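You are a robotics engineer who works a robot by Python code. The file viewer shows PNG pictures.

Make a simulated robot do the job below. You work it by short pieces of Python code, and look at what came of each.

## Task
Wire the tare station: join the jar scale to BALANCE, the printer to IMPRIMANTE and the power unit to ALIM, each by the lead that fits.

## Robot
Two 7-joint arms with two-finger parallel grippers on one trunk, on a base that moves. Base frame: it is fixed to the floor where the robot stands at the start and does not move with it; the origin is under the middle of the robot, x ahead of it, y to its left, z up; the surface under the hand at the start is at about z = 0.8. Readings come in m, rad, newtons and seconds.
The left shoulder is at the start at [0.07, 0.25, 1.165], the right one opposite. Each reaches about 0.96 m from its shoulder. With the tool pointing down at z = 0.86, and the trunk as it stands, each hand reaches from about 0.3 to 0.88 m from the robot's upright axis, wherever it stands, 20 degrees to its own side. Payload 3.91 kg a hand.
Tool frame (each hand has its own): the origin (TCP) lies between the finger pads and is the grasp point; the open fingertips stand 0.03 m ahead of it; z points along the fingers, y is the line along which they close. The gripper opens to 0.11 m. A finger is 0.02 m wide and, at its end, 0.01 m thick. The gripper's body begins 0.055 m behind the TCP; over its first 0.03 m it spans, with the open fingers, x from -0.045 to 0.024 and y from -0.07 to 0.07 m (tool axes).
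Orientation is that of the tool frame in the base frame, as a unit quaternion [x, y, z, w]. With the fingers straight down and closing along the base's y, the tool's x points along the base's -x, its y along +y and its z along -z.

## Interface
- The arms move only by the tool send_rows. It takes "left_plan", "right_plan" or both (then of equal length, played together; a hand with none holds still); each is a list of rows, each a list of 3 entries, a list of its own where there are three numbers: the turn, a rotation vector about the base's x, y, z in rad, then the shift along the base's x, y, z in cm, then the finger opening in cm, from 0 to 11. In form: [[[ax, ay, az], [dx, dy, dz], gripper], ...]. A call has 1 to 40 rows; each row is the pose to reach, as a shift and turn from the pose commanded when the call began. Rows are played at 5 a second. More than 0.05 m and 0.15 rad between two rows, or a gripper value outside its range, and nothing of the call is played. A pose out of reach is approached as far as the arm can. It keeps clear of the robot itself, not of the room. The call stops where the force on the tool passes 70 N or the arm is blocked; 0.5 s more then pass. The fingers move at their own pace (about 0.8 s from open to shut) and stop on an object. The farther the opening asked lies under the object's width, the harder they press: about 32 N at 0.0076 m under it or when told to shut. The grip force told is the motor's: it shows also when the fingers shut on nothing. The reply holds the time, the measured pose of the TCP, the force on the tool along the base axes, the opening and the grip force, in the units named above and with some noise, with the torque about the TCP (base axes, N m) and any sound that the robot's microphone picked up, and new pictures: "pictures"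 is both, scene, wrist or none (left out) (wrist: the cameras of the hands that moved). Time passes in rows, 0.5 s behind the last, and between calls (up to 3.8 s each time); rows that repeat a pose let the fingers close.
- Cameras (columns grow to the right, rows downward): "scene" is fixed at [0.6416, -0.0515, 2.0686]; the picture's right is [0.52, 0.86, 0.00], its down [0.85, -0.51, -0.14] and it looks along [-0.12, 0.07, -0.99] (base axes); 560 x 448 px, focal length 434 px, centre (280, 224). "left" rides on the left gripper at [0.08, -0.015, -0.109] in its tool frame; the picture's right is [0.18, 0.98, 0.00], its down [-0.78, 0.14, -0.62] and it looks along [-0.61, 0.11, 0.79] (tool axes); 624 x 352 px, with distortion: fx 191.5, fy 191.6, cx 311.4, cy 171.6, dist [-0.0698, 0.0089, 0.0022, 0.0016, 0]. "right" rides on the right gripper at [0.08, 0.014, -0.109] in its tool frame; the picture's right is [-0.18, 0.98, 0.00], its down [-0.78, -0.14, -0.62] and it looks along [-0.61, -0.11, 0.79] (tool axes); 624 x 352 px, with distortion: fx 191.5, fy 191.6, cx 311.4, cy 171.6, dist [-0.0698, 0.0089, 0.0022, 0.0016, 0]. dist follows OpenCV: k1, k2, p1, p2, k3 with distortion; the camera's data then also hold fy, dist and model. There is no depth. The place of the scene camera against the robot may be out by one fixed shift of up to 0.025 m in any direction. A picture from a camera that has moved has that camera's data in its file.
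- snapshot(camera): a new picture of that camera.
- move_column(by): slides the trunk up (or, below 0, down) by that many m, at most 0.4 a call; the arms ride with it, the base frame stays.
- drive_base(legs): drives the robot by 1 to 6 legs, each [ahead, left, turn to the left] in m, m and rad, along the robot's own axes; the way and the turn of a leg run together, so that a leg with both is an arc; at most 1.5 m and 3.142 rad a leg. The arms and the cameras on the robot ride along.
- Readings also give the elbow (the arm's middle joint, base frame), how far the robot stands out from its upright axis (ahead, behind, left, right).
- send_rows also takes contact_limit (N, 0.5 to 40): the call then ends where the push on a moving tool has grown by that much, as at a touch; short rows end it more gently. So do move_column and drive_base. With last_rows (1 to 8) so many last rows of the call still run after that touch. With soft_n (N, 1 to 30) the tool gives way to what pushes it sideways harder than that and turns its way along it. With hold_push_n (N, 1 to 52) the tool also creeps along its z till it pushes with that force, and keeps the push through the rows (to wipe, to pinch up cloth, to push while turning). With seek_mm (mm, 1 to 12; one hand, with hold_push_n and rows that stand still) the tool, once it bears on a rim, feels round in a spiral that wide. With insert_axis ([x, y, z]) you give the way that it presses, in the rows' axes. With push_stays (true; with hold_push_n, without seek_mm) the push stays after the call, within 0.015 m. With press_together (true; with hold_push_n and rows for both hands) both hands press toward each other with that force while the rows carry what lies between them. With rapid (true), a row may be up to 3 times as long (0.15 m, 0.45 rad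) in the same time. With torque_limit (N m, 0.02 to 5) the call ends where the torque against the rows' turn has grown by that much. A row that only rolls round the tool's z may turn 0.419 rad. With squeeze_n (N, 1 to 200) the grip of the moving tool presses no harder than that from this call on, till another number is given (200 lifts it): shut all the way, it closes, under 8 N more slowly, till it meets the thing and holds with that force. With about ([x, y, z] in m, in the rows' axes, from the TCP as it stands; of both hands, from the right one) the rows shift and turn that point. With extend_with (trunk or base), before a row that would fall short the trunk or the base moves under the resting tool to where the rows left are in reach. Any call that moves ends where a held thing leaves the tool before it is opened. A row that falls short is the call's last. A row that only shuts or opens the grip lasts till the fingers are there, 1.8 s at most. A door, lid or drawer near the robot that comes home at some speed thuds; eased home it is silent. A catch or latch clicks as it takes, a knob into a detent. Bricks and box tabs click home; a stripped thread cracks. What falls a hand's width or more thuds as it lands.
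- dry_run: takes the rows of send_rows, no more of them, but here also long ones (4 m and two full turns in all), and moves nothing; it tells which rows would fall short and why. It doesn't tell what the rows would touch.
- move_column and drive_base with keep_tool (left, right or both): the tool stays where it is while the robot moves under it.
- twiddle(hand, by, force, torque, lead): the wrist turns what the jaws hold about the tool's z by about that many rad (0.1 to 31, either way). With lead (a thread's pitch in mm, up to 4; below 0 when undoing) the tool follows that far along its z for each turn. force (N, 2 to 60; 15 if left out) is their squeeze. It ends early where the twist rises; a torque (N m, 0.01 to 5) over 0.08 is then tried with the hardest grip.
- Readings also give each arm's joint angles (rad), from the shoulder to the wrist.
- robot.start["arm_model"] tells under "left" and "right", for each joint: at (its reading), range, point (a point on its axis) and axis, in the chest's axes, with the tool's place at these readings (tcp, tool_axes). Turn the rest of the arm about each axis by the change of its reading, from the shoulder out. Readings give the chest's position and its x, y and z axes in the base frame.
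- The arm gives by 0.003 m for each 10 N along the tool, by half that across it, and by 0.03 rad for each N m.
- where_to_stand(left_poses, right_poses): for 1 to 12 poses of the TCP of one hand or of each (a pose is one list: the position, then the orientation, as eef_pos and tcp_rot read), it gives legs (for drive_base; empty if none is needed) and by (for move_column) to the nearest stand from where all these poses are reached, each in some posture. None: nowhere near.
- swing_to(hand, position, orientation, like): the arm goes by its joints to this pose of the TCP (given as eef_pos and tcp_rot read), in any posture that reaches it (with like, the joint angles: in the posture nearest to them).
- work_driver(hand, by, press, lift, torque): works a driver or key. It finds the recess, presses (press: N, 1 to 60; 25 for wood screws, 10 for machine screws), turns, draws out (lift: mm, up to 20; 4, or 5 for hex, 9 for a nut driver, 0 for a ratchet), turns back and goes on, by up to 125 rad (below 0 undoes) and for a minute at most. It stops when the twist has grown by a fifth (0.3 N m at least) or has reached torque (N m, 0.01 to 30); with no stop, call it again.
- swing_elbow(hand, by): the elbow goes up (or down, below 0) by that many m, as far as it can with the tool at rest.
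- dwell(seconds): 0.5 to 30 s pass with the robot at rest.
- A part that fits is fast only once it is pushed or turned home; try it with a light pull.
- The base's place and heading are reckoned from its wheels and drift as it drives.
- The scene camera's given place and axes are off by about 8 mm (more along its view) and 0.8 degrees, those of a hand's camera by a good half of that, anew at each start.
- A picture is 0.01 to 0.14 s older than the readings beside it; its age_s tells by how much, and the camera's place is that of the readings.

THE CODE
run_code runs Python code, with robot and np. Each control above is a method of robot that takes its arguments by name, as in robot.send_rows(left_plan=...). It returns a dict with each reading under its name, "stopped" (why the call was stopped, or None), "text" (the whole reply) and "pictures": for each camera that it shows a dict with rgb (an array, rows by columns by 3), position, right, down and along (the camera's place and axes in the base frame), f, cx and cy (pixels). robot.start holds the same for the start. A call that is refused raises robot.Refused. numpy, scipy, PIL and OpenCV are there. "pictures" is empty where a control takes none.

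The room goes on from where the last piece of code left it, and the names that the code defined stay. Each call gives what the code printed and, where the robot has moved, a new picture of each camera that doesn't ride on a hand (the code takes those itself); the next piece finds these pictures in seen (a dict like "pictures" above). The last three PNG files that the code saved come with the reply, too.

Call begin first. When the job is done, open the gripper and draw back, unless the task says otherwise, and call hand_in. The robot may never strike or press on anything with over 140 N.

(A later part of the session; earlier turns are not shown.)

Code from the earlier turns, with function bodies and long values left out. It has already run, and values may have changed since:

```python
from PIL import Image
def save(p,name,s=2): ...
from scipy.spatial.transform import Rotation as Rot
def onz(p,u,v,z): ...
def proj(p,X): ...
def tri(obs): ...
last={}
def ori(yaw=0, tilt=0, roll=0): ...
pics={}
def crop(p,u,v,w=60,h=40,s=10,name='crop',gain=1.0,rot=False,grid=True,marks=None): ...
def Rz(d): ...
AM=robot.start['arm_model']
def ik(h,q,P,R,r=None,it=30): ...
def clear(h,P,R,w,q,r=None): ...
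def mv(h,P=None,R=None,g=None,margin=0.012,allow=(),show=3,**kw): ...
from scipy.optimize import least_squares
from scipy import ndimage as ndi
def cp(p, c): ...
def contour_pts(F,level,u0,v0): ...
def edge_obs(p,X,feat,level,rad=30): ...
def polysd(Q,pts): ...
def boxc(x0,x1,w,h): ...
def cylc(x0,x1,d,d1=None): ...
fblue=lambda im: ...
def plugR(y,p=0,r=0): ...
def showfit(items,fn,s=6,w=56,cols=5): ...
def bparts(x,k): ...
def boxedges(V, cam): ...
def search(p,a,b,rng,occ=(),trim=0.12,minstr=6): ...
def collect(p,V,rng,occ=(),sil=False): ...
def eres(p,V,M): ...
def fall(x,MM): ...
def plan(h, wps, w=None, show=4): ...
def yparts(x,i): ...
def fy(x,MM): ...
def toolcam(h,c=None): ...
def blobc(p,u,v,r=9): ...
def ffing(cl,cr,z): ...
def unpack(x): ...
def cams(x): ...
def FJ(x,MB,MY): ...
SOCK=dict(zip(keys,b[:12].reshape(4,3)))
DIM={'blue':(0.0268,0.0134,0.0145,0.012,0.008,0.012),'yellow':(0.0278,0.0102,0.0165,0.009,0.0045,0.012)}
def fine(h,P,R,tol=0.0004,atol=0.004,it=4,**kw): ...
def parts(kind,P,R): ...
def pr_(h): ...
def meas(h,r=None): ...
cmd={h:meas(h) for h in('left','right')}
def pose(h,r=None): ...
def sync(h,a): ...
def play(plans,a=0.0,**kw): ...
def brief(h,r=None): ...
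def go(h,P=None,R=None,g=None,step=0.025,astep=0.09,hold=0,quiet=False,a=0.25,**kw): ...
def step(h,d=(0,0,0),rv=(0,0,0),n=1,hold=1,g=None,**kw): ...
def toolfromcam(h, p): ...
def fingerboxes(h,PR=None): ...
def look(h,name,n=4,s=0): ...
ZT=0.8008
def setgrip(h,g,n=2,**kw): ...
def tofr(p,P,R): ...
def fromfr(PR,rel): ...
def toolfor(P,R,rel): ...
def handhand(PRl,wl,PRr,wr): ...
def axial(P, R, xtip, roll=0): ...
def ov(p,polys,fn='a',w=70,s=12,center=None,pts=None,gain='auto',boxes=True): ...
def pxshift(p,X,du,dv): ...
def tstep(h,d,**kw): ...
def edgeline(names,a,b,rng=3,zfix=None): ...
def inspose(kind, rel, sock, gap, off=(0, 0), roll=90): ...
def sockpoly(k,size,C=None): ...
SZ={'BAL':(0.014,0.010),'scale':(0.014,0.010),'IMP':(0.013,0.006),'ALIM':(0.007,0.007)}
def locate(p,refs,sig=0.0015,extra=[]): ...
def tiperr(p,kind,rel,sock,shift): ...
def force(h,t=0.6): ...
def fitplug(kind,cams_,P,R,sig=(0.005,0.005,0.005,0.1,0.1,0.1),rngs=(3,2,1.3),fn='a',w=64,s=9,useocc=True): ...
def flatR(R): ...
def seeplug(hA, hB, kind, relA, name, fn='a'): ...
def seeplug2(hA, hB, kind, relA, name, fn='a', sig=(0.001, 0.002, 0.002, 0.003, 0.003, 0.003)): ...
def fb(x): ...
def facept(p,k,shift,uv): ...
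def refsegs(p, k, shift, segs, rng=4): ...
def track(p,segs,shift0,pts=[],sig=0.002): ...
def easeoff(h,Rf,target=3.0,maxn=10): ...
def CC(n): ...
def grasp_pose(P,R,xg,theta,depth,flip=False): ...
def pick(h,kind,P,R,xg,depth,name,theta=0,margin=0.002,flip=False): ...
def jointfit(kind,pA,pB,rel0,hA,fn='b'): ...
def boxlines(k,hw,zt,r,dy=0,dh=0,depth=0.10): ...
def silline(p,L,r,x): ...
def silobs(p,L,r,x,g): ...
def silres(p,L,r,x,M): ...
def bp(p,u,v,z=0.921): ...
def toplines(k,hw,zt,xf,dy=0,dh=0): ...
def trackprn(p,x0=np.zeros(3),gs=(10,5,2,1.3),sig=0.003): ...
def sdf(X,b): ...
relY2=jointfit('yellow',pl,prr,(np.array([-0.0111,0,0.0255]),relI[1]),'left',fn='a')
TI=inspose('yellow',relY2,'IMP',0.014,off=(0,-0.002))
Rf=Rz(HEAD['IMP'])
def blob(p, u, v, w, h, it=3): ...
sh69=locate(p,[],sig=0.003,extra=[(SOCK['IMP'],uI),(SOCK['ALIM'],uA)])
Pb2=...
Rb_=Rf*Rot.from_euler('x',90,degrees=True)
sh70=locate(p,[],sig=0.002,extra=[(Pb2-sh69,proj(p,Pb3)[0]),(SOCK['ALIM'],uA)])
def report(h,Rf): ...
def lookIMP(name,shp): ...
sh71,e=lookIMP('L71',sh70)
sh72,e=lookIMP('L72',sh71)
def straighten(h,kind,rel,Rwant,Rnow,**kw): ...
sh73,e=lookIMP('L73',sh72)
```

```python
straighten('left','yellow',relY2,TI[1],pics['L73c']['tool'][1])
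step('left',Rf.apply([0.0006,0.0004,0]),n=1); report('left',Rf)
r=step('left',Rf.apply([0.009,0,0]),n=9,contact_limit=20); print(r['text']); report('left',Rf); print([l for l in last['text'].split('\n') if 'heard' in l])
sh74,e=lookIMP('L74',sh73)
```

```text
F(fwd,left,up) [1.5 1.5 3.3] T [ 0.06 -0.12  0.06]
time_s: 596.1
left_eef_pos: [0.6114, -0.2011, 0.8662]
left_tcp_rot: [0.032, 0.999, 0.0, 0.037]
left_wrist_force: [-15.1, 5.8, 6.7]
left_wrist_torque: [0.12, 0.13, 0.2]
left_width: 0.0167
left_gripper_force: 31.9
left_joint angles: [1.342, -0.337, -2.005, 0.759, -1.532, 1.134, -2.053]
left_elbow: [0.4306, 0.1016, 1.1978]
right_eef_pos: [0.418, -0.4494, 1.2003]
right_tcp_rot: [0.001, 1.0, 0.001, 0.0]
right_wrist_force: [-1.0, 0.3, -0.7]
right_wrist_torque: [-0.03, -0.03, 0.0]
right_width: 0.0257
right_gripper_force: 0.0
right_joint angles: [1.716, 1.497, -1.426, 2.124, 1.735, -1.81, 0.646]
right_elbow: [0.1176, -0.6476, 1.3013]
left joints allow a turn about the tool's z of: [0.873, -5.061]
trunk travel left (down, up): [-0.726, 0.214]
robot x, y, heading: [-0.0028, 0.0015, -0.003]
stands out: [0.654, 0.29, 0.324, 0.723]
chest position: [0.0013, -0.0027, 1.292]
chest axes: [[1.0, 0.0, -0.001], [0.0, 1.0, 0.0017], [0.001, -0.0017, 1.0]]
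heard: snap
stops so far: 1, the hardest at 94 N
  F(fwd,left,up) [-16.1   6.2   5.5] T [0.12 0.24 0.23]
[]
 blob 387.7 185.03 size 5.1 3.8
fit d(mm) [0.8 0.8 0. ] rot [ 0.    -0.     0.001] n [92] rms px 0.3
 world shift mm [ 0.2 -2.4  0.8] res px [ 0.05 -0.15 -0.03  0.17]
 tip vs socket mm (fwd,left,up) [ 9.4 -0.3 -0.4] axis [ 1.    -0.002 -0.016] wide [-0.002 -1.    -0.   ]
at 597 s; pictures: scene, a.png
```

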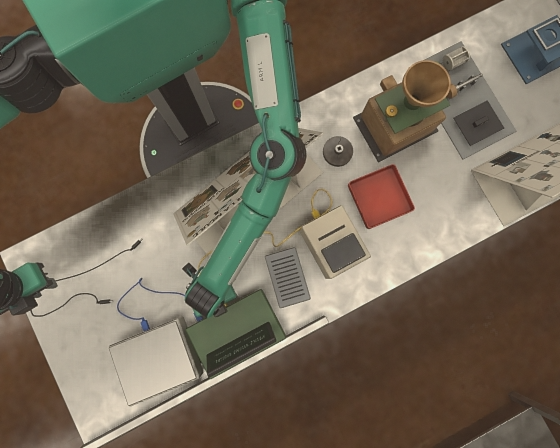

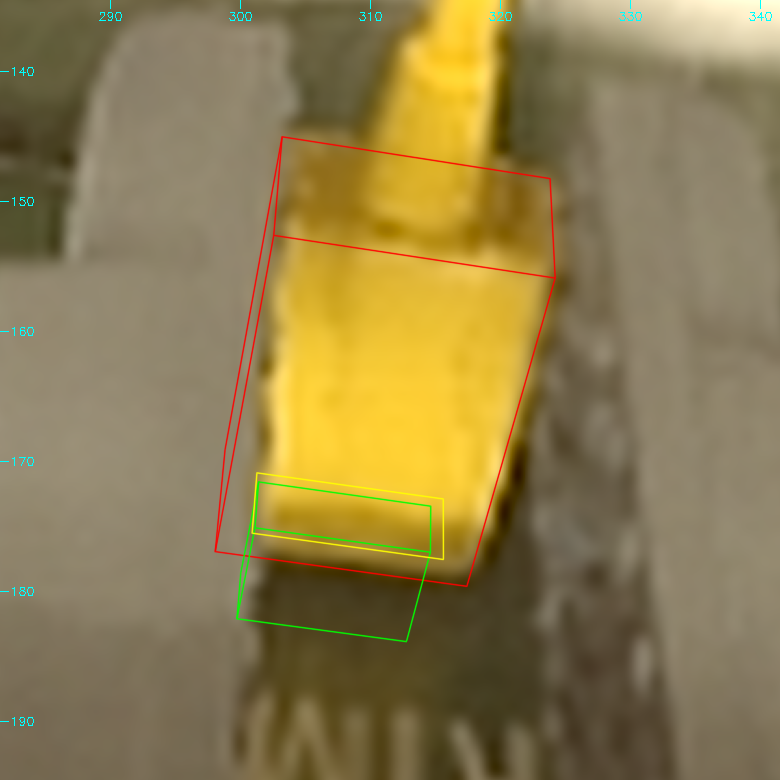

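```python
f=easeoff('left',Rf,target=2.5)
sh75,e=lookIMP('L75',sh74)
report('left',Rf)
```

```text
F [-15.2   6.9   6.2]
  F [-9.5  4.8  4.4]
  F [-2.   0.3  0.8]
  F [ 0.1 -0.1  2.6]
  F [ 3.8 -2.3  0.3]
 blob 387.95 185.32 size 5.2 3.8
fit d(mm) [ 0.7 -0.  -1.2] rot [ 0.    -0.     0.001] n [92] rms px 0.29
 world shift mm [ 0.1 -1.1  0.1] res px [ 0.    0.01  0.01 -0.01]
 tip vs socket mm (fwd,left,up) [ 9.5 -0.4 -0.5] axis [ 1.    -0.005 -0.002] wide [-0.005 -1.     0.003]
  F(fwd,left,up) [ 4.4 -1.6  0.2] T [-0.01 -0.13 -0.07]
at 604 s; pictures: scene, a.png
```

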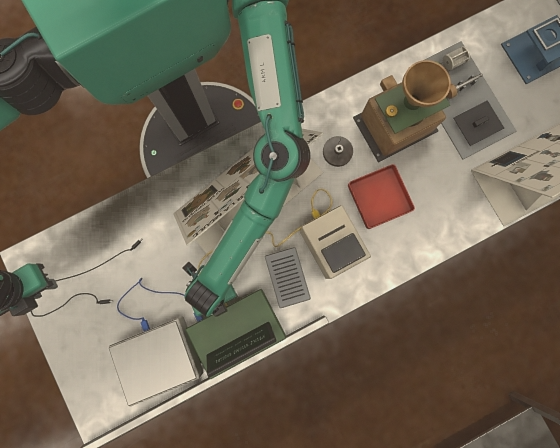

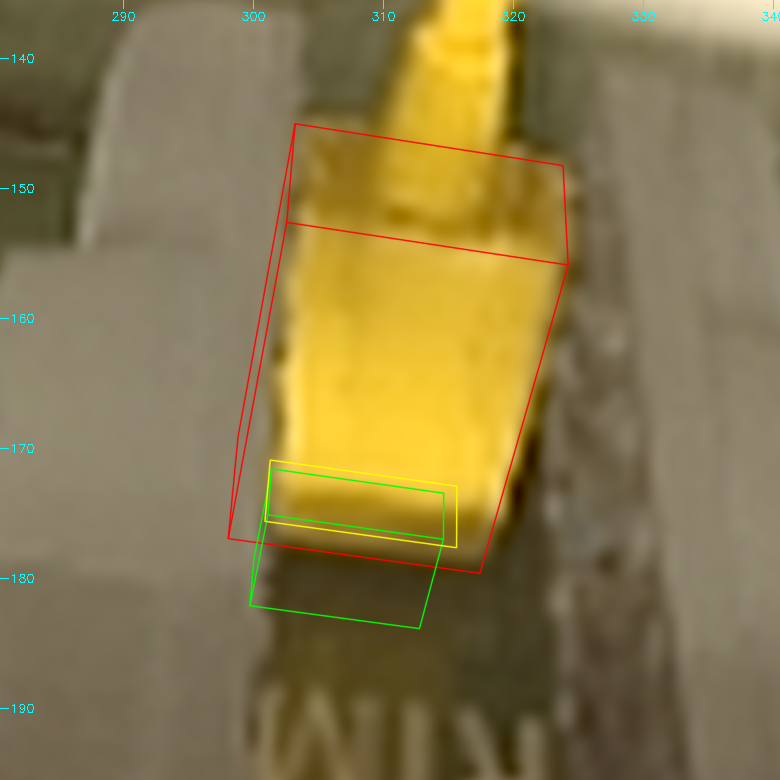

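```python
step('left',Rf.apply([0.0015,0,0]),n=1); report('left',Rf)
setgrip('left',3.2,4); sync('left',1); brief('left')
P,R=cmd['left']
mv('left',P+R.apply([0,0,-0.022]),R,step=0.006,margin=0.008)
p=look('left','L76'); save(p,'a.png',2)
```

```text
F(fwd,left,up) [-2.2  1.3  1.1] T [ 0.   -0.01  0.04]
left t 605.8 pos [ 0.6111 -0.2018  0.8658] cmd-meas [0. 0. 0.] F [0.8, -0.6, 0.3] T [0.0, -0.01, 0.0] w 0.0318 gf 0.0 stop None
  clr [('finger-term', 17, 0.5), ('cam-sign', 40, 1.0), ('finger-table', 46, 0.5)] ikerr 0.000 q [ 1.38 -0.32 -2.    0.82 -1.53  1.14 -2.01]
left t 607.0 pos [ 0.6091 -0.2006  0.8865] cmd-meas [ 0.2 -0.8  0.9] F [0.0, 0.2, 0.0] T [0.02, 0.02, 0.01] w 0.0318 gf 0.0 stop None
at 608 s; pictures: scene, a.png
```

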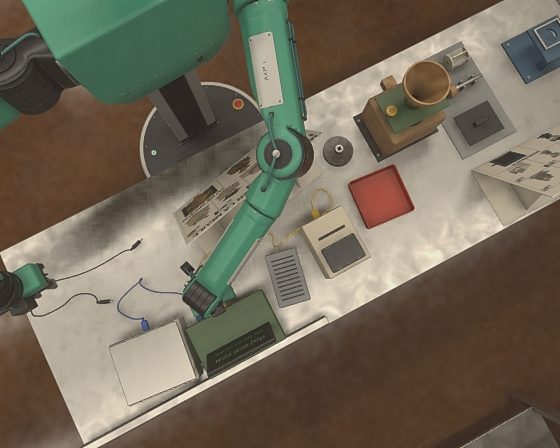

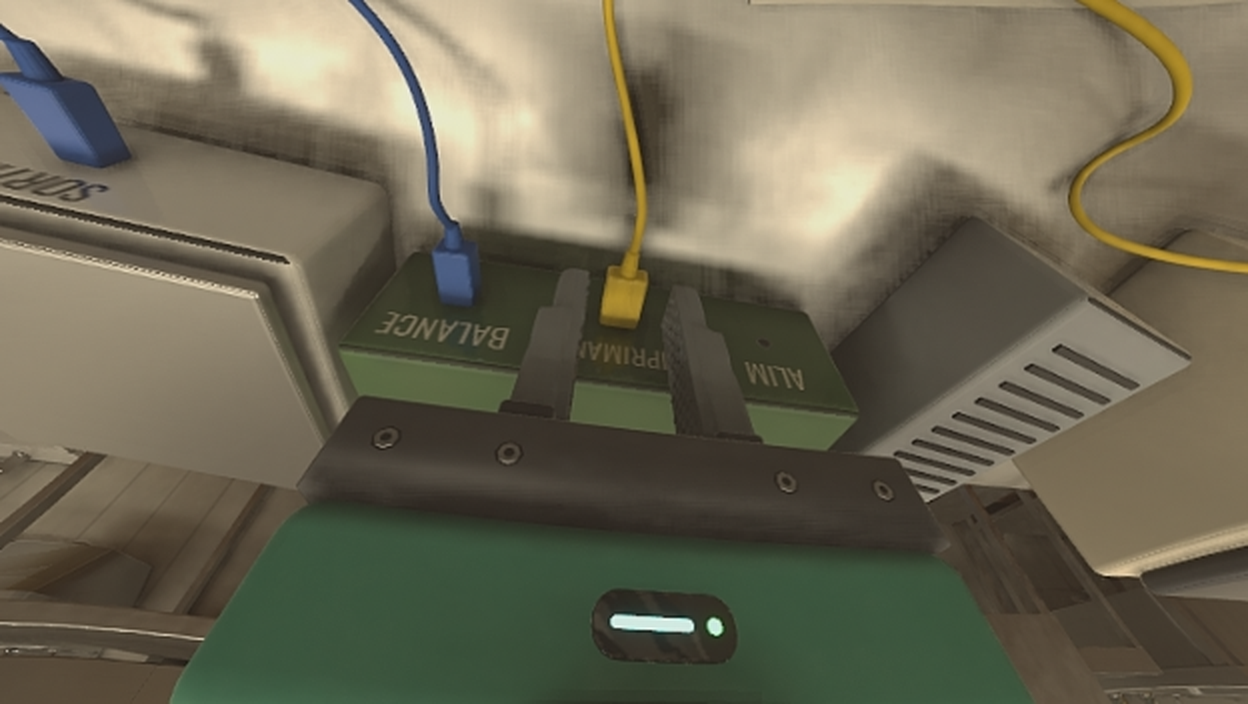

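```python
DIM['black']=(0.030,0.011,0.011,0.010,0.0055,0.0055)
def relfor(xg,theta,depth,flip=False):
    G,RG=grasp_pose(np.zeros(3),Rot.identity(),xg,theta,depth,flip); return RG.inv().apply(-G),RG.inv()
def chest(dz):
    r=dict(last); r['chest position']=list(np.array(last['chest position'])+[0,0,dz]); return r
rng=np.random.default_rng(0)
def best(h,P,R,w=0.011,dz=0,n=25):
    rg=np.array(AM[h]['range']); out=[]
    for i in range(n):
        q0=np.array(last[h+'_joint angles']) if i==0 else rng.uniform(rg[:,0],rg[:,1])*0.5+0.5*np.array(last[h+'_joint angles'])
        q,e=ik(h,q0,P,R,chest(dz),it=60)
        if e<0.001:
            s=sorted(clear(h,P,R,w,q,chest(dz)).items(),key=lambda x:x[1]); out.append((s[0][1],i,q,s[:3]))
    return out
for sock in ('psu','ALIM'):
  for h in ('left','right'):
    for th in (-5,0,5):
        T_=inspose('black',relfor(-0.01,th,0.004),sock,0.010,roll=0)
        o=best(h,*T_,n=8)
        if o:
            b=max(o,key=lambda x:x[0]); print(sock,h,th,len(o),b[2].round(2),[(k[0]+'-'+k[1],round(v*1000)) for k,v in b[3]])
        else: print(sock,h,th,'none')
```

```text
psu left -5 6 [ 1.47  0.22 -2.08  1.5  -1.56  1.08 -2.11] [('body-prn', 0), ('cam-sign', 24), ('finger-psu', 30)]
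psu left 0 7 [ 1.5   0.23 -2.12  1.57 -1.66  1.01 -2.01] [('body-prn', 1), ('cam-sign', 16), ('finger-psu', 33)]
psu left 5 7 [ 1.53  0.23 -2.16  1.63 -1.77  0.94 -1.89] [('body-prn', 0), ('cam-sign', 10), ('wrist-sign', 28)]
psu right -5 7 [ 1.23  0.23 -1.73  1.45  1.34 -1.31  1.52] [('body-prn', 0), ('fore-sign', 4), ('finger-psu', 30)]
psu right 0 7 [ 1.23  0.23 -1.74  1.5   1.24 -1.31  1.6 ] [('fore-sign', 0), ('body-prn', 1), ('cam-sign', 26)]
psu right 5 7 [ 1.4   0.18 -1.99  1.55  1.3  -1.14  1.74] [('body-prn', 0), ('fore-sign', 15), ('cam-sign', 20)]
ALIM left -5 8 [ 1.36 -0.14 -1.97  0.96 -1.45  1.2  -2.1 ] [('finger-term', 31), ('finger-table', 35), ('body-term', 41)]
ALIM left 0 7 [ 1.39 -0.12 -2.01  1.05 -1.52  1.12 -2.  ] [('finger-term', 35), ('finger-table', 36), ('body-term', 45)]
ALIM left 5 7 [ 1.42 -0.11 -2.05  1.13 -1.6   1.06 -1.89] [('finger-table', 35), ('finger-term', 36), ('cam-sign', 39)]
ALIM right -5 6 [ 1.26  0.46 -1.72  1.43  1.4  -1.29  1.06] [('finger-term', 31), ('finger-table', 35), ('body-term', 41)]
ALIM right 0 7 [ 1.26  0.49 -1.73  1.5   1.3  -1.25  1.14] [('finger-term', 35), ('finger-table', 36), ('fore-sign', 40)]
ALIM right 5 7 [ 1.25  0.51 -1.74  1.56  1.19 -1.22  1.22] [('fore-sign', 27), ('finger-table', 35), ('cam-gusset', 35)]
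at 608 s; pictures: none, as the robot has not moved
```

```python
for h in ('left','right'):
  for dz in (0,0.1):
    for th in (-8,-4,0):
      for roll in (10,18,26):
        res=[]
        for gap in (0.012,-0.010):
            T_=inspose('black',relfor(-0.01,th,0.004),'psu',gap,roll=roll)
            o=best(h,*T_,n=4,dz=dz)
            if o:
                b=max(o,key=lambda x:x[0]); res.append([(k[0]+'-'+k[1],round(v*1000)) for k,v in b[3][:2]])
        print(h,dz,th,roll,res,b[2].round(2) if o else None)
```

```text
left 0 -8 10 [[('body-prn', 16), ('cam-sign', 21)], [('finger-psu', 7), ('body-prn', 18)]] [ 1.47  0.09 -2.1   1.35 -1.52  1.25 -2.12]
left 0 -8 18 [[('cam-sign', 18), ('finger-psu', 28)], [('finger-psu', 7), ('finger-table', 30)]] [ 1.48  0.01 -2.15  1.3  -1.54  1.33 -2.06]
left 0 -8 26 [[('cam-sign', 17), ('body-psu', 25)], [('finger-psu', 6), ('body-psu', 25)]] [ 1.47 -0.07 -2.19  1.24 -1.55  1.42 -2.02]
left 0 -4 10 [[('cam-sign', 14), ('body-prn', 16)], [('finger-psu', 10), ('body-prn', 16)]] [ 1.49  0.1  -2.12  1.41 -1.58  1.19 -2.05]
left 0 -4 18 [[('cam-sign', 12), ('finger-table', 30)], [('finger-psu', 10), ('cam-sign', 29)]] [ 1.5   0.02 -2.17  1.36 -1.6   1.28 -2.  ]
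left 0 -4 26 [[('cam-sign', 11), ('wrist-sign', 19)], [('finger-psu', 9), ('cam-gusset', 27)]] [ 1.5  -0.06 -2.21  1.31 -1.6   1.38 -1.96]
left 0 0 10 [[('cam-sign', 9), ('body-prn', 16)], [('finger-psu', 13), ('body-prn', 16)]] [ 1.51  0.11 -2.15  1.46 -1.65  1.14 -1.98]
left 0 0 18 [[('cam-sign', 6), ('wrist-sign', 15)], [('finger-psu', 13), ('cam-sign', 24)]] [ 1.52  0.02 -2.2   1.42 -1.66  1.23 -1.94]
left 0 0 26 [[('wrist-sign', 4), ('cam-sign', 6)], [('finger-psu', 12), ('cam-sign', 23)]] [ 1.52 -0.06 -2.24  1.36 -1.66  1.33 -1.9 ]
left 0.1 -8 10 [[('body-prn', 16), ('cam-sign', 21)], [('finger-psu', 7), ('body-prn', 18)]] [ 1.3   0.02 -2.16  1.13 -1.57  1.15 -2.19]
left 0.1 -8 18 [[('cam-sign', 18), ('finger-psu', 28)], [('finger-psu', 7), ('finger-table', 30)]] [ 1.3  -0.06 -2.21  1.07 -1.6   1.24 -2.13]
left 0.1 -8 26 [[('cam-sign', 17), ('body-psu', 25)], [('finger-psu', 6), ('body-psu', 25)]] [ 1.28 -0.14 -2.26  0.99 -1.62  1.33 -2.09]
left 0.1 -4 10 [[('cam-sign', 14), ('body-prn', 16)], [('finger-psu', 10), ('body-prn', 16)]] [ 1.32  0.03 -2.19  1.2  -1.64  1.09 -2.11]
left 0.1 -4 18 [[('cam-sign', 12), ('finger-table', 30)], [('finger-psu', 10), ('cam-sign', 29)]] [ 1.32 -0.05 -2.24  1.14 -1.66  1.18 -2.05]
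left 0.1 -4 26 [[('cam-sign', 11), ('wrist-sign', 19)], [('finger-psu', 9), ('cam-gusset', 27)]] [ 1.3  -0.13 -2.29  1.07 -1.66  1.28 -2.02]
left 0.1 0 10 [[('cam-sign', 9), ('body-prn', 16)], [('finger-psu', 13), ('body-prn', 16)]] [ 1.34  0.04 -2.22  1.26 -1.71  1.03 -2.02]
left 0.1 0 18 [[('cam-sign', 6), ('wrist-sign', 16)], [('finger-psu', 13), ('cam-sign', 24)]] [ 1.34 -0.05 -2.27  1.21 -1.72  1.13 -1.97]
left 0.1 0 26 [[('wrist-sign', 4), ('cam-sign', 6)], [('finger-psu', 12), ('cam-sign', 23)]] [ 1.33 -0.13 -2.32  1.13 -1.72  1.24 -1.95]
right 0 -8 10 [[('fore-sign', -4), ('body-prn', 16)], [('fore-sign', 7), ('finger-psu', 7)]] [ 1.21  0.31 -1.69  1.44  1.42 -1.15  1.38]
right 0 -8 18 [[('fore-sign', -5), ('cam-sign', 23)], [('fore-sign', 2), ('finger-psu', 7)]] [ 1.19  0.37 -1.68  1.5   1.43 -1.02  1.34]
right 0 -8 26 [[('fore-sign', -13), ('cam-sign', 20)], [('finger-psu', 6), ('fore-sign', 9)]] [ 1.29  0.41 -1.87  1.53  1.58 -0.74  1.27]
right 0 -4 10 [[('fore-sign', -9), ('body-prn', 16)], [('fore-sign', 1), ('finger-psu', 10)]] [ 1.21  0.31 -1.71  1.49  1.33 -1.14  1.46]
right 0 -4 18 [[('fore-sign', -17), ('cam-sign', 17)], [('fore-sign', -5), ('finger-psu', 10)]] [ 1.19  0.38 -1.7   1.54  1.32 -1.    1.43]
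right 0 -4 26 [[('cam-sign', 14), ('fore-sign', 14)], [('fore-sign', -8), ('finger-psu', 9)]] [ 1.16  0.44 -1.69  1.58  1.33 -0.85  1.38]
right 0 0 10 [[('fore-sign', -13), ('body-prn', 16)], [('fore-sign', -5), ('finger-psu', 13)]] [ 1.21  0.32 -1.72  1.53  1.23 -1.14  1.54]
right 0 0 18 [[('fore-sign', -20), ('cam-sign', 11)], [('fore-sign', -13), ('finger-psu', 13)]] [ 1.19  0.39 -1.71  1.59  1.22 -0.99  1.52]
right 0 0 26 [[('fore-sign', -34), ('wrist-sign', 4)], [('fore-sign', 7), ('finger-psu', 12)]] [ 1.49  0.33 -2.18  1.62  1.4  -0.49  1.64]
right 0.1 -8 10 [[('fore-sign', 7), ('body-prn', 16)], [('finger-psu', 7), ('fore-sign', 16)]] [ 1.07  0.23 -1.73  1.23  1.37 -1.03  1.27]
right 0.1 -8 18 [[('fore-sign', -5), ('cam-sign', 23)], [('fore-sign', 5), ('finger-psu', 7)]] [ 1.05  0.3  -1.72  1.28  1.4  -0.9   1.21]
right 0.1 -8 26 [[('fore-sign', -17), ('cam-sign', 20)], [('fore-sign', -4), ('finger-psu', 6)]] [ 1.02  0.36 -1.7   1.32  1.46 -0.77  1.11]
right 0.1 -4 10 [[('fore-sign', 2), ('body-prn', 16)], [('finger-psu', 10), ('fore-sign', 12)]] [ 1.07  0.24 -1.75  1.28  1.27 -1.01  1.36]
right 0.1 -4 18 [[('cam-sign', 17), ('wrist-sign', 24)], [('fore-sign', 0), ('finger-psu', 10)]] [ 1.05  0.31 -1.74  1.34  1.29 -0.87  1.32]
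right 0.1 -4 26 [[('fore-sign', -25), ('cam-sign', 14)], [('fore-sign', -12), ('finger-psu', 9)]] [ 1.02  0.37 -1.72  1.37  1.32 -0.73  1.24]
right 0.1 0 10 [[('fore-sign', -4), ('body-prn', 16)], [('finger-psu', 13), ('body-prn', 16)]] [ 1.31  0.16 -2.15  1.33  1.43 -0.75  1.55]
right 0.1 0 18 [[('fore-sign', -1), ('cam-sign', 11)], [('finger-psu', 13), ('cam-sign', 29)]] [ 1.51  0.01 -2.56  1.38 -1.39  0.27 -1.59]
right 0.1 0 26 [[('fore-sign', -33), ('wrist-sign', 4)], [('fore-sign', 4), ('finger-psu', 12)]] [ 1.25  0.3  -2.11  1.41 -1.81  0.47 -1.62]
at 608 s; pictures: none, as the robot has not moved
```

```python
p=pics['R64c']
def onz2(p,u,v,z=ZT+0.0055,s=2): return onz(p,(u+0.5)/s-0.5,(v+0.5)/s-0.5,z)
k1a,k1b=onz2(p,698,52),onz2(p,727,41); k2a,k2b=onz2(p,578,162),onz2(p,601,168)
K1=(k1a+k1b)/2; K2=(k2a+k2b)/2
h1=np.arctan2(*(k1b-k1a)[1::-1]); h2=np.arctan2(*(k2b-k2a)[1::-1])
print(K1,np.degrees(h1),np.linalg.norm(k1b-k1a),K2,np.degrees(h2),np.linalg.norm(k2b-k2a))
for nm,K,hh in (('k1',K1,h1),('k2',K2,h2)):
    for h in ('left','right'):
        for dz in (0,-0.1):
            T_=grasp_pose(K,plugR(hh),-0.01,-6,0.004)
            o=best(h,*T_,w=0.03,dz=dz,n=10)
            for b in sorted(o,key=lambda x:-x[3][1][1])[:1]: print(nm,h,dz,len(o),b[2].round(2),[(k[0]+'-'+k[1],round(v*1000)) for k,v in b[3]])
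            if not o: print(nm,h,dz,'none')
cord=[(698,52),(690,54),(660,52),(620,62),(560,69),(500,65),(450,61),(425,68),(413,90),(412,120),(422,140),(445,146),(490,139),(525,125),(550,129),(570,145),(574,161),(578,162)]
C=np.array([onz2(p,u,v,ZT+0.002) for u,v in cord]); print('len',np.linalg.norm(np.diff(C,axis=0),axis=1).sum()); print(C[:,:2].round(3).tolist())
```

```text
[ 0.3463 -0.3335  0.8063] 99.69733154306667 0.03161050844344598 [ 0.4436 -0.4881  0.8063] 65.57575019464298 0.028851400247959395
k1 left 0 none
k1 left -0.1 none
k1 right 0 9 [ 1.13  1.18 -1.97  2.18  0.84 -1.15 -0.49] [('finger-table', 1), ('body-table', 82), ('body-sign', 94)]
k1 right -0.1 10 [ 1.26  1.3  -1.85  2.36  1.02 -1.33 -0.57] [('finger-table', 1), ('body-table', 82), ('body-sign', 94)]
k2 left 0 none
k2 left -0.1 none
k2 right 0 9 [ 1.21  1.28 -1.88  1.78  1.23 -1.04 -0.51] [('finger-table', 1), ('body-scale', 44), ('body-table', 82)]
k2 right -0.1 10 [ 1.33  1.41 -1.78  1.93  1.31 -1.26 -0.56] [('finger-table', 1), ('body-scale', 44), ('body-table', 82)]
len 0.5998355659526067
[[0.349, -0.348], [0.349, -0.357], [0.343, -0.389], [0.344, -0.433], [0.339, -0.499], [0.323, -0.562], [0.308, -0.615], [0.308, -0.645], [0.325, -0.668], [0.354, -0.684], [0.377, -0.682], [0.389, -0.657], [0.393, -0.6], [0.386, -0.553], [0.396, -0.526], [0.418, -0.507], [0.436, -0.506], [0.438, -0.502]]
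at 608 s; pictures: none, as the robot has not moved
```

```python
relK0=relfor(-0.0105,-6,0.0045)
TP=inspose('black',relK0,'psu',0.012,roll=12); print(TP[0])
def lean(yaw,tilt,roll): return Rz(yaw)*Rot.from_euler('x',roll,degrees=True)*ori(0,tilt)
print((lean(-14.5,-6,12)*TP[1].inv()).magnitude())
P,R=cmd['left']
wp=[((0.61,-0.2,0.93),ori(-3.5,-5)),((0.60,-0.1,0.935),lean(-10,-12,6)),((0.575,0.0,0.925),lean(-14.5,-15,12)),((0.545,0.01,0.90),lean(-14.5,-15,12)),((0.535,0.015,0.875),lean(-14.5,-10,12)),TP]
plan('left',wp,w=0.02)
```

```text
[0.5388 0.0153 0.8646]
0.0
[ 0.61 -0.2   0.93] [('finger-term', 19, 0.2), ('cam-sign', 36, 0.5), ('body-disp', 48, 1.0), ('fore-sign', 65, 0.2)] e0.000 [ 1.4  -0.34 -1.9   0.71 -1.39  1.32 -2.16]
[ 0.6   -0.1    0.935] [('finger-term', 34, 0.1), ('cam-sign', 38, 0.6), ('finger-psu', 45, 1.0), ('body-disp', 49, 0.1)] e0.000 [ 1.46 -0.13 -1.92  0.97 -1.36  1.44 -2.22]
[0.575 0.    0.925] [('finger-psu', 18, 1.0), ('cam-sign', 37, 1.0), ('finger-term', 53, 0.1), ('body-disp', 58, 0.1)] e0.000 [ 1.51  0.06 -2.    1.26 -1.4   1.46 -2.2 ]
[0.545 0.01  0.9  ] [('cam-sign', 16, 1.0), ('finger-psu', 16, 0.2), ('body-prn', 45, 1.0), ('finger-prn', 53, 1.0)] e0.000 [ 1.48  0.1  -2.03  1.36 -1.44  1.41 -2.13]
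[0.535 0.015 0.875] [('cam-sign', 13, 1.0), ('body-prn', 26, 1.0), ('finger-psu', 32, 0.3), ('finger-table', 40, 1.0)] e0.000 [ 1.47  0.11 -2.07  1.43 -1.54  1.31 -2.05]
[0.5388 0.0153 0.8646] [('cam-sign', 15, 0.5), ('body-prn', 19, 1.0), ('finger-table', 30, 1.0), ('finger-psu', 31, 1.0)] e0.000 [ 1.47  0.12 -2.09  1.45 -1.62  1.26 -2.01]
at 608 s; pictures: none, as the robot has not moved
```

```python
for P,R in wp[:3]: mv('left',P,R,step=0.015,astep=0.07,margin=0.012)
p=look('left','L77'); save(p,'a.png',2)
mv('left',(0.55,0.01,0.90),lean(-14.5,-15,12),step=0.006,margin=0.012,contact_limit=4)
p=look('left','L78'); save(p,'b.png',2)
```

```text
clr [('finger-term', 19, 0.2), ('cam-sign', 36, 0.5), ('body-disp', 48, 1.0)] ikerr 0.000 q [ 1.4  -0.34 -1.9   0.71 -1.39  1.32 -2.16]
left t 608.6 pos [ 0.6097 -0.2004  0.9301] cmd-meas [ 0.2  0.3 -0.1] F [0.0, 0.7, -0.4] T [0.02, 0.0, 0.01] w 0.0318 gf 0.2 stop None
  clr [('finger-term', 34, 0.1), ('cam-sign', 38, 0.6), ('finger-psu', 42, 1.0)] ikerr 0.000 q [ 1.46 -0.13 -1.92  0.97 -1.36  1.44 -2.22]
left t 610.5 pos [ 0.6022 -0.0989  0.9368] cmd-meas [-1.7 -0.8 -1.3] F [0.1, 0.5, -0.8] T [0.01, -0.02, -0.01] w 0.0318 gf 0.1 stop None
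  clr [('finger-psu', 17, 1.0), ('cam-sign', 37, 1.0), ('finger-term', 53, 0.1)] ikerr 0.000 q [ 1.5   0.06 -1.99  1.26 -1.41  1.47 -2.2 ]
left t 612.4 pos [0.5762 0.001  0.9242] cmd-meas [-0.9 -0.8  0.6] F [0.2, -0.3, 0.7] T [0.0, 0.03, 0.0] w 0.0318 gf 0.1 stop None
  clr [('finger-psu', 14, 0.2), ('cam-sign', 20, 1.0), ('body-prn', 45, 1.0)] ikerr 0.000 q [ 1.48  0.09 -2.03  1.34 -1.44  1.41 -2.14]
left t 614.8 pos [0.5496 0.0112 0.8993] cmd-meas [ 0.3 -0.9  0.5] F [-0.3, 0.1, -0.4] T [0.0, -0.04, 0.02] w 0.0318 gf 0.0 stop None
at 615 s; pictures: scene, a.png, b.png
```

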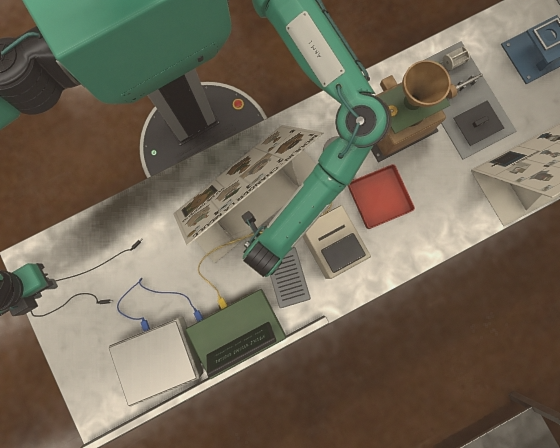

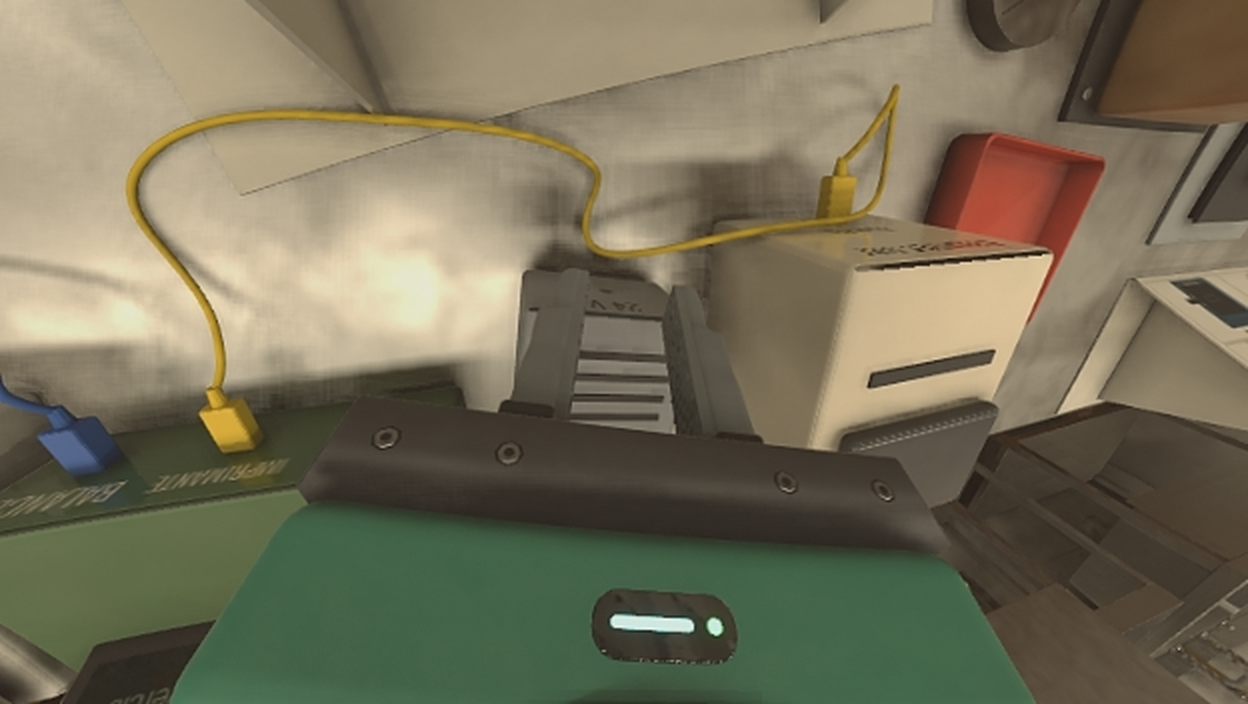

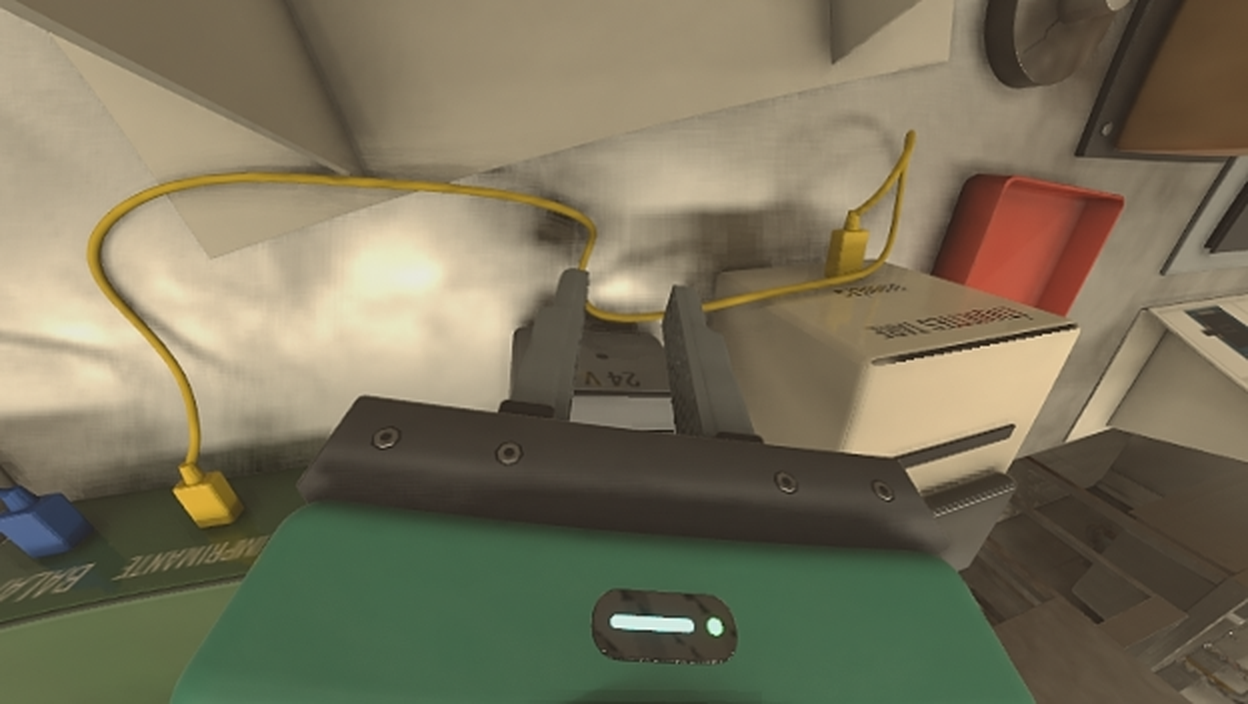

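```python
def ymask(p):
    im=np.asarray(p['rgb'],np.float32); return (im[...,0]-im[...,2]>60)&(im[...,1]-im[...,2]>45)&(im[...,2]<70)
def cordtri(pa,uvs,others,zs=np.arange(0.80,0.92,0.0005)):
    D=[ndi.distance_transform_edt(~ymask(q))-ndi.distance_transform_edt(ymask(q)) for q in others]; out=[]
    for u,v in uvs:
        X=np.array([onz2(pa,u,v,z) for z in zs]); c=np.zeros(len(zs))
        for q,d in zip(others,D):
            uv=proj(q,X); c+=np.minimum(ndi.map_coordinates(d,[uv[:,1],uv[:,0]],order=1,cval=8),8)
        k=np.argmin(c); out.append(X[k]); print((u,v),X[k],c[k].round(1))
    return np.array(out)
Yc=cordtri(pics['L77c'],[(400,120),(480,128),(540,141),(585,159),(596,180),(589,215),(587,235),(600,251),(630,255),(670,247),(720,238),(780,229),(835,221)],[pics['L78c'],pics['L76c'],pics['L67c']])
a=blob(pics['L77c'],303.5,146,9,5); b_=blob(pics['L78c'],300.3,177.8,10,6)
X,e=tri([(pics['L77c'],*a),(pics['L78c'],*b_)]); print(X,e,SOCK['psu'])
Image.fromarray(np.hstack([crop(pics['L77c'],303,146,70,60,9,None,gain='auto',marks=proj(pics['L77c'],SOCK['psu'])),crop(pics['L78c'],300,178,70,60,9,None,gain='auto',marks=proj(pics['L78c'],SOCK['psu']))])).save('a.png')
```

```text
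(400, 120) [ 0.4907 -0.0766  0.823 ] 6.8
(480, 128) [ 0.4977 -0.0411  0.824 ] -6.0
(540, 141) [ 0.506  -0.0135  0.824 ] -1.0
(585, 159) [0.5165 0.0094 0.8165] 3.7
(596, 180) [0.5282 0.0158 0.8075] 2.3
(589, 215) [0.5477 0.0102 0.8035] 1.5
(587, 235) [0.5577 0.0064 0.8125] 3.1
(600, 251) [0.5644 0.0104 0.8285] -6.6
(630, 255) [0.5671 0.0256 0.836 ] -4.7
(670, 247) [0.561  0.0422 0.855 ] 0.4
(720, 238) [0.5629 0.0771 0.8415] -1.9
(780, 229) [0.5697 0.1391 0.8085] 4.8
(835, 221) [0.5662 0.1746 0.819 ] 0.3
 blob 302.69 145.1 size 5.1 1.9
 blob 300.63 177.67 size 5.3 2.4
[0.5843 0.0094 0.8394] [array([-0.1, -0. ]), array([0.1, 0. ])] [0.5835 0.0092 0.8398]
at 615 s; pictures: a.png
```

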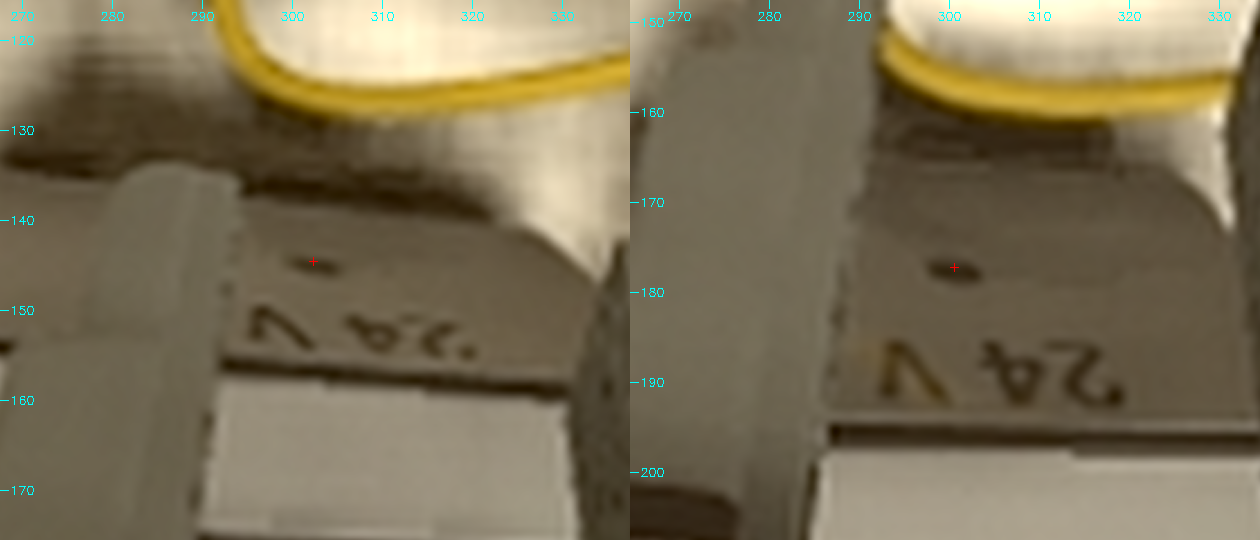

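```python
SOCK['psu']=np.array([0.5839,0.0093,0.8396])
def psubox(x):
    # x: dx,dy,heading,half width,length,top
    R=Rz(x[2]); return SOCK['psu']*[1,1,0]+R.apply([[x[0]+a*x[4],x[1]+b*x[3],z] for a in(0,1) for b in(-1,1) for z in(ZT,x[5])])
x0=np.array([0,0,-14.5,0.0425,0.14,0.872]); names=['L66c','L67c','L76c','L77c','L78c','L65c','R64c']
ims=[ov(pics[n],[psubox(x0)],None,w=150,s=4) for n in names[:6]]
Image.fromarray(np.vstack([np.hstack(ims[:3]),np.hstack(ims[3:])])).save('a.png')
```

```text
at 615 s; pictures: a.png
```

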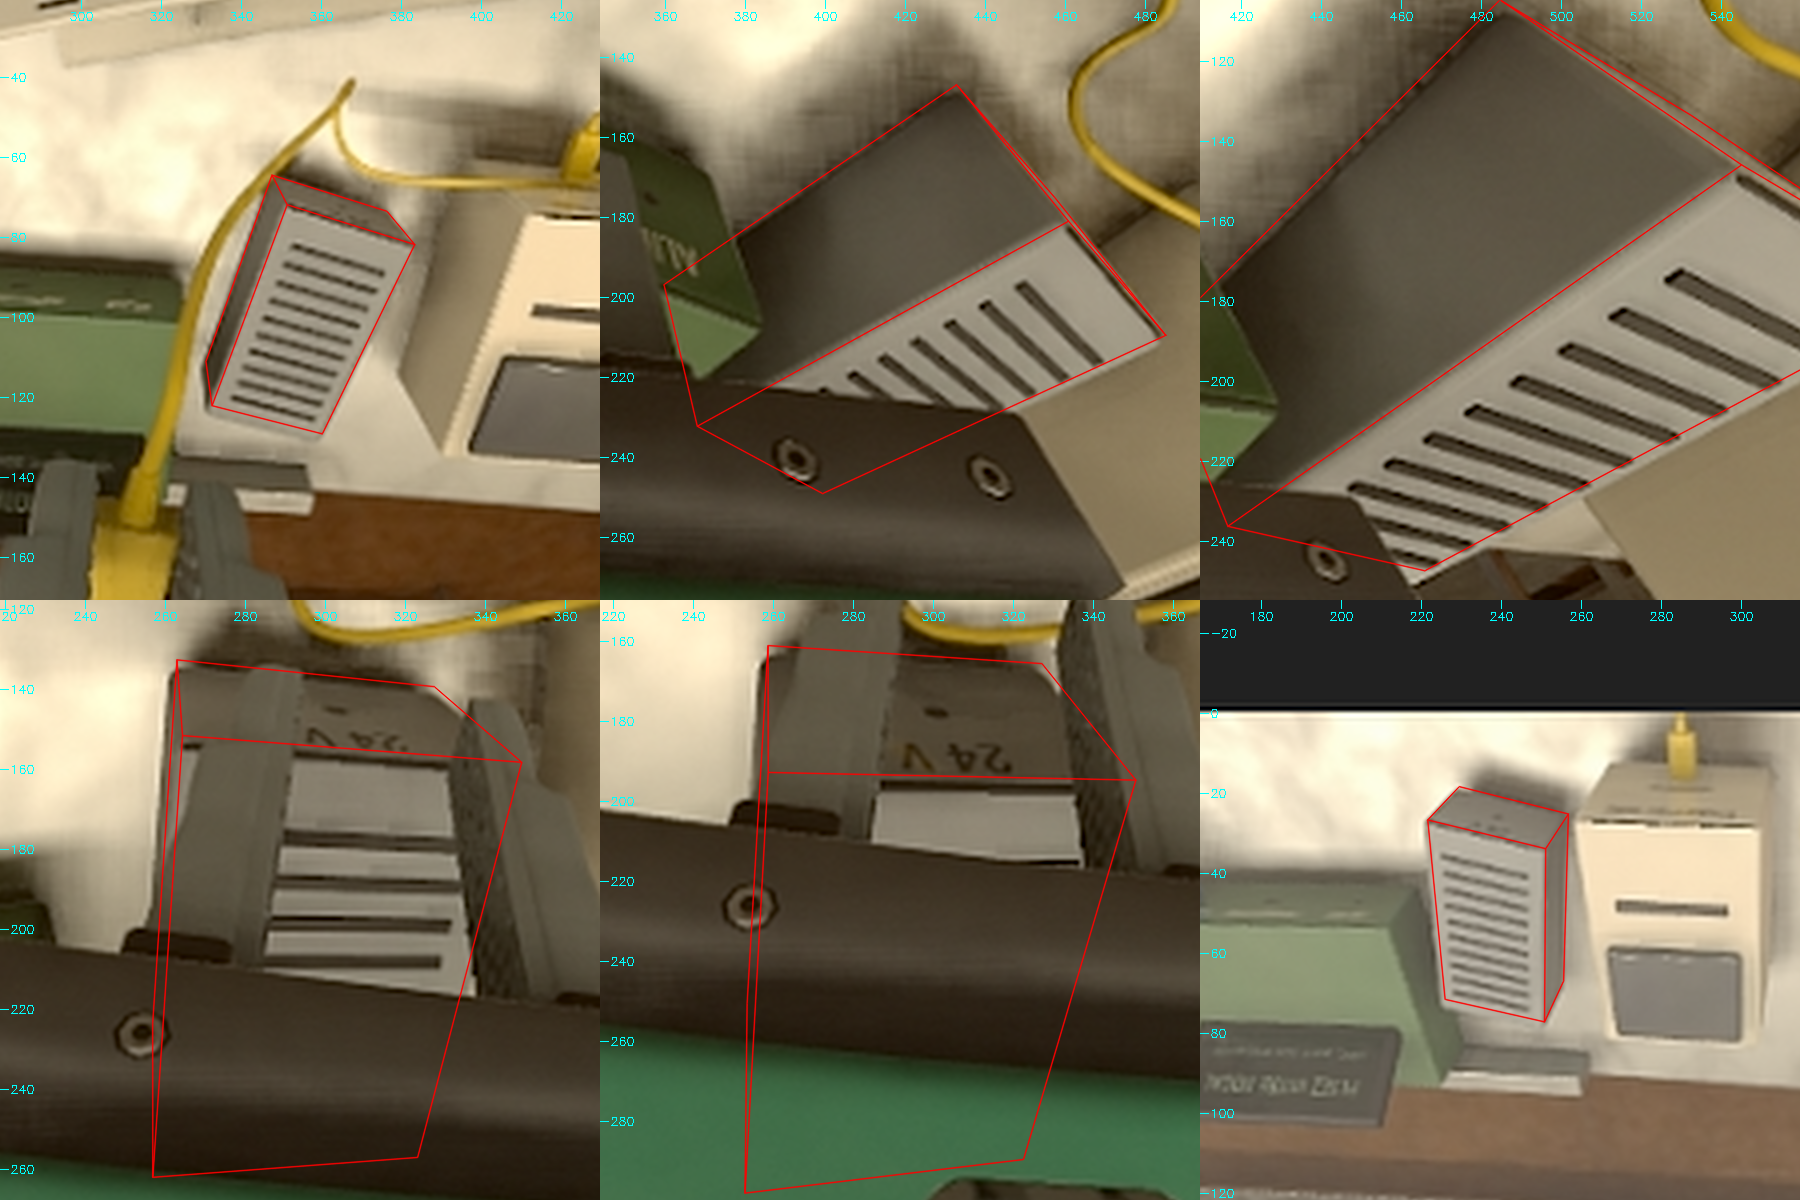

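```python
x=x0.copy(); x[4]=0.145; x[3]=0.044
for g in (3,2,1.5):
    Ms=[collect(pics[n],psubox(x),g,[proj(pics[n],f_) for f_ in pics[n]['occ']]) for n in names[:4]+names[5:6]]
    def fun(y): return np.concatenate([eres(pics[n],psubox(y),M)/0.5 for n,M in zip(names[:4]+names[5:6],Ms)]+[(y-x0)/[0.003,0.003,2,0.005,0.01,0.002]])
    x=least_squares(fun,x,x_scale=[0.001,0.001,0.3,0.001,0.001,0.001],loss='cauchy').x
print(x,[len(M) for M in Ms])
# vents in L77: dark line centres
p=pics['L77c']; g=np.asarray(p['rgb'],np.float32).mean(2)
for (ua,va),(ub,vb) in (((293,177),(330,179.5)),((291,187.5),(332,189.5)),((290,198),(328,199.5)),((288,207),(326,208.5)),((295,156),(329,159))):
    pts=[]
    for u in range(ua,ub):
        v0=va+(vb-va)*(u-ua)/(ub-ua); vs=np.arange(int(round(v0))-3,int(round(v0))+4); c=g[vs,u]; w=np.clip(np.percentile(c,75)-c,0,None)**2
        pts.append(onz(p,u,(w*vs).sum()/w.sum(),0.872))
    pts=np.array(pts); co=np.polyfit(pts[:,1],pts[:,0],1); print(-np.degrees(np.arctan(co[0])).round(2))
# slot ends in L76
p=pics['L76c']; E=np.array([onz(p,u,v,0.872) for u,v in ((527.5,173),(513,183),(500.5,191.5),(488.5,199.5),(477,207.5),(466.5,214.5),(457,220.5),(448.5,226.5))]); print(E.round(4), np.degrees(np.arctan(np.polyfit(E[:,0],E[:,1],1)[0])))
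```

```text
[  0.0021  -0.0007 -14.9401   0.044    0.1442   0.8743] [179, 126, 292, 124, 155]
-14.51
-15.18
-15.49
-15.14
-15.15
[[ 0.6    -0.0208  0.872 ]
 [ 0.6126 -0.0238  0.872 ]
 [ 0.6243 -0.0267  0.872 ]
 [ 0.6363 -0.0298  0.872 ]
 [ 0.6492 -0.0324  0.872 ]
 [ 0.6614 -0.0354  0.872 ]
 [ 0.6729 -0.0385  0.872 ]
 [ 0.685  -0.0407  0.872 ]] -13.323993687404407
at 615 s; pictures: none, as the robot has not moved
```

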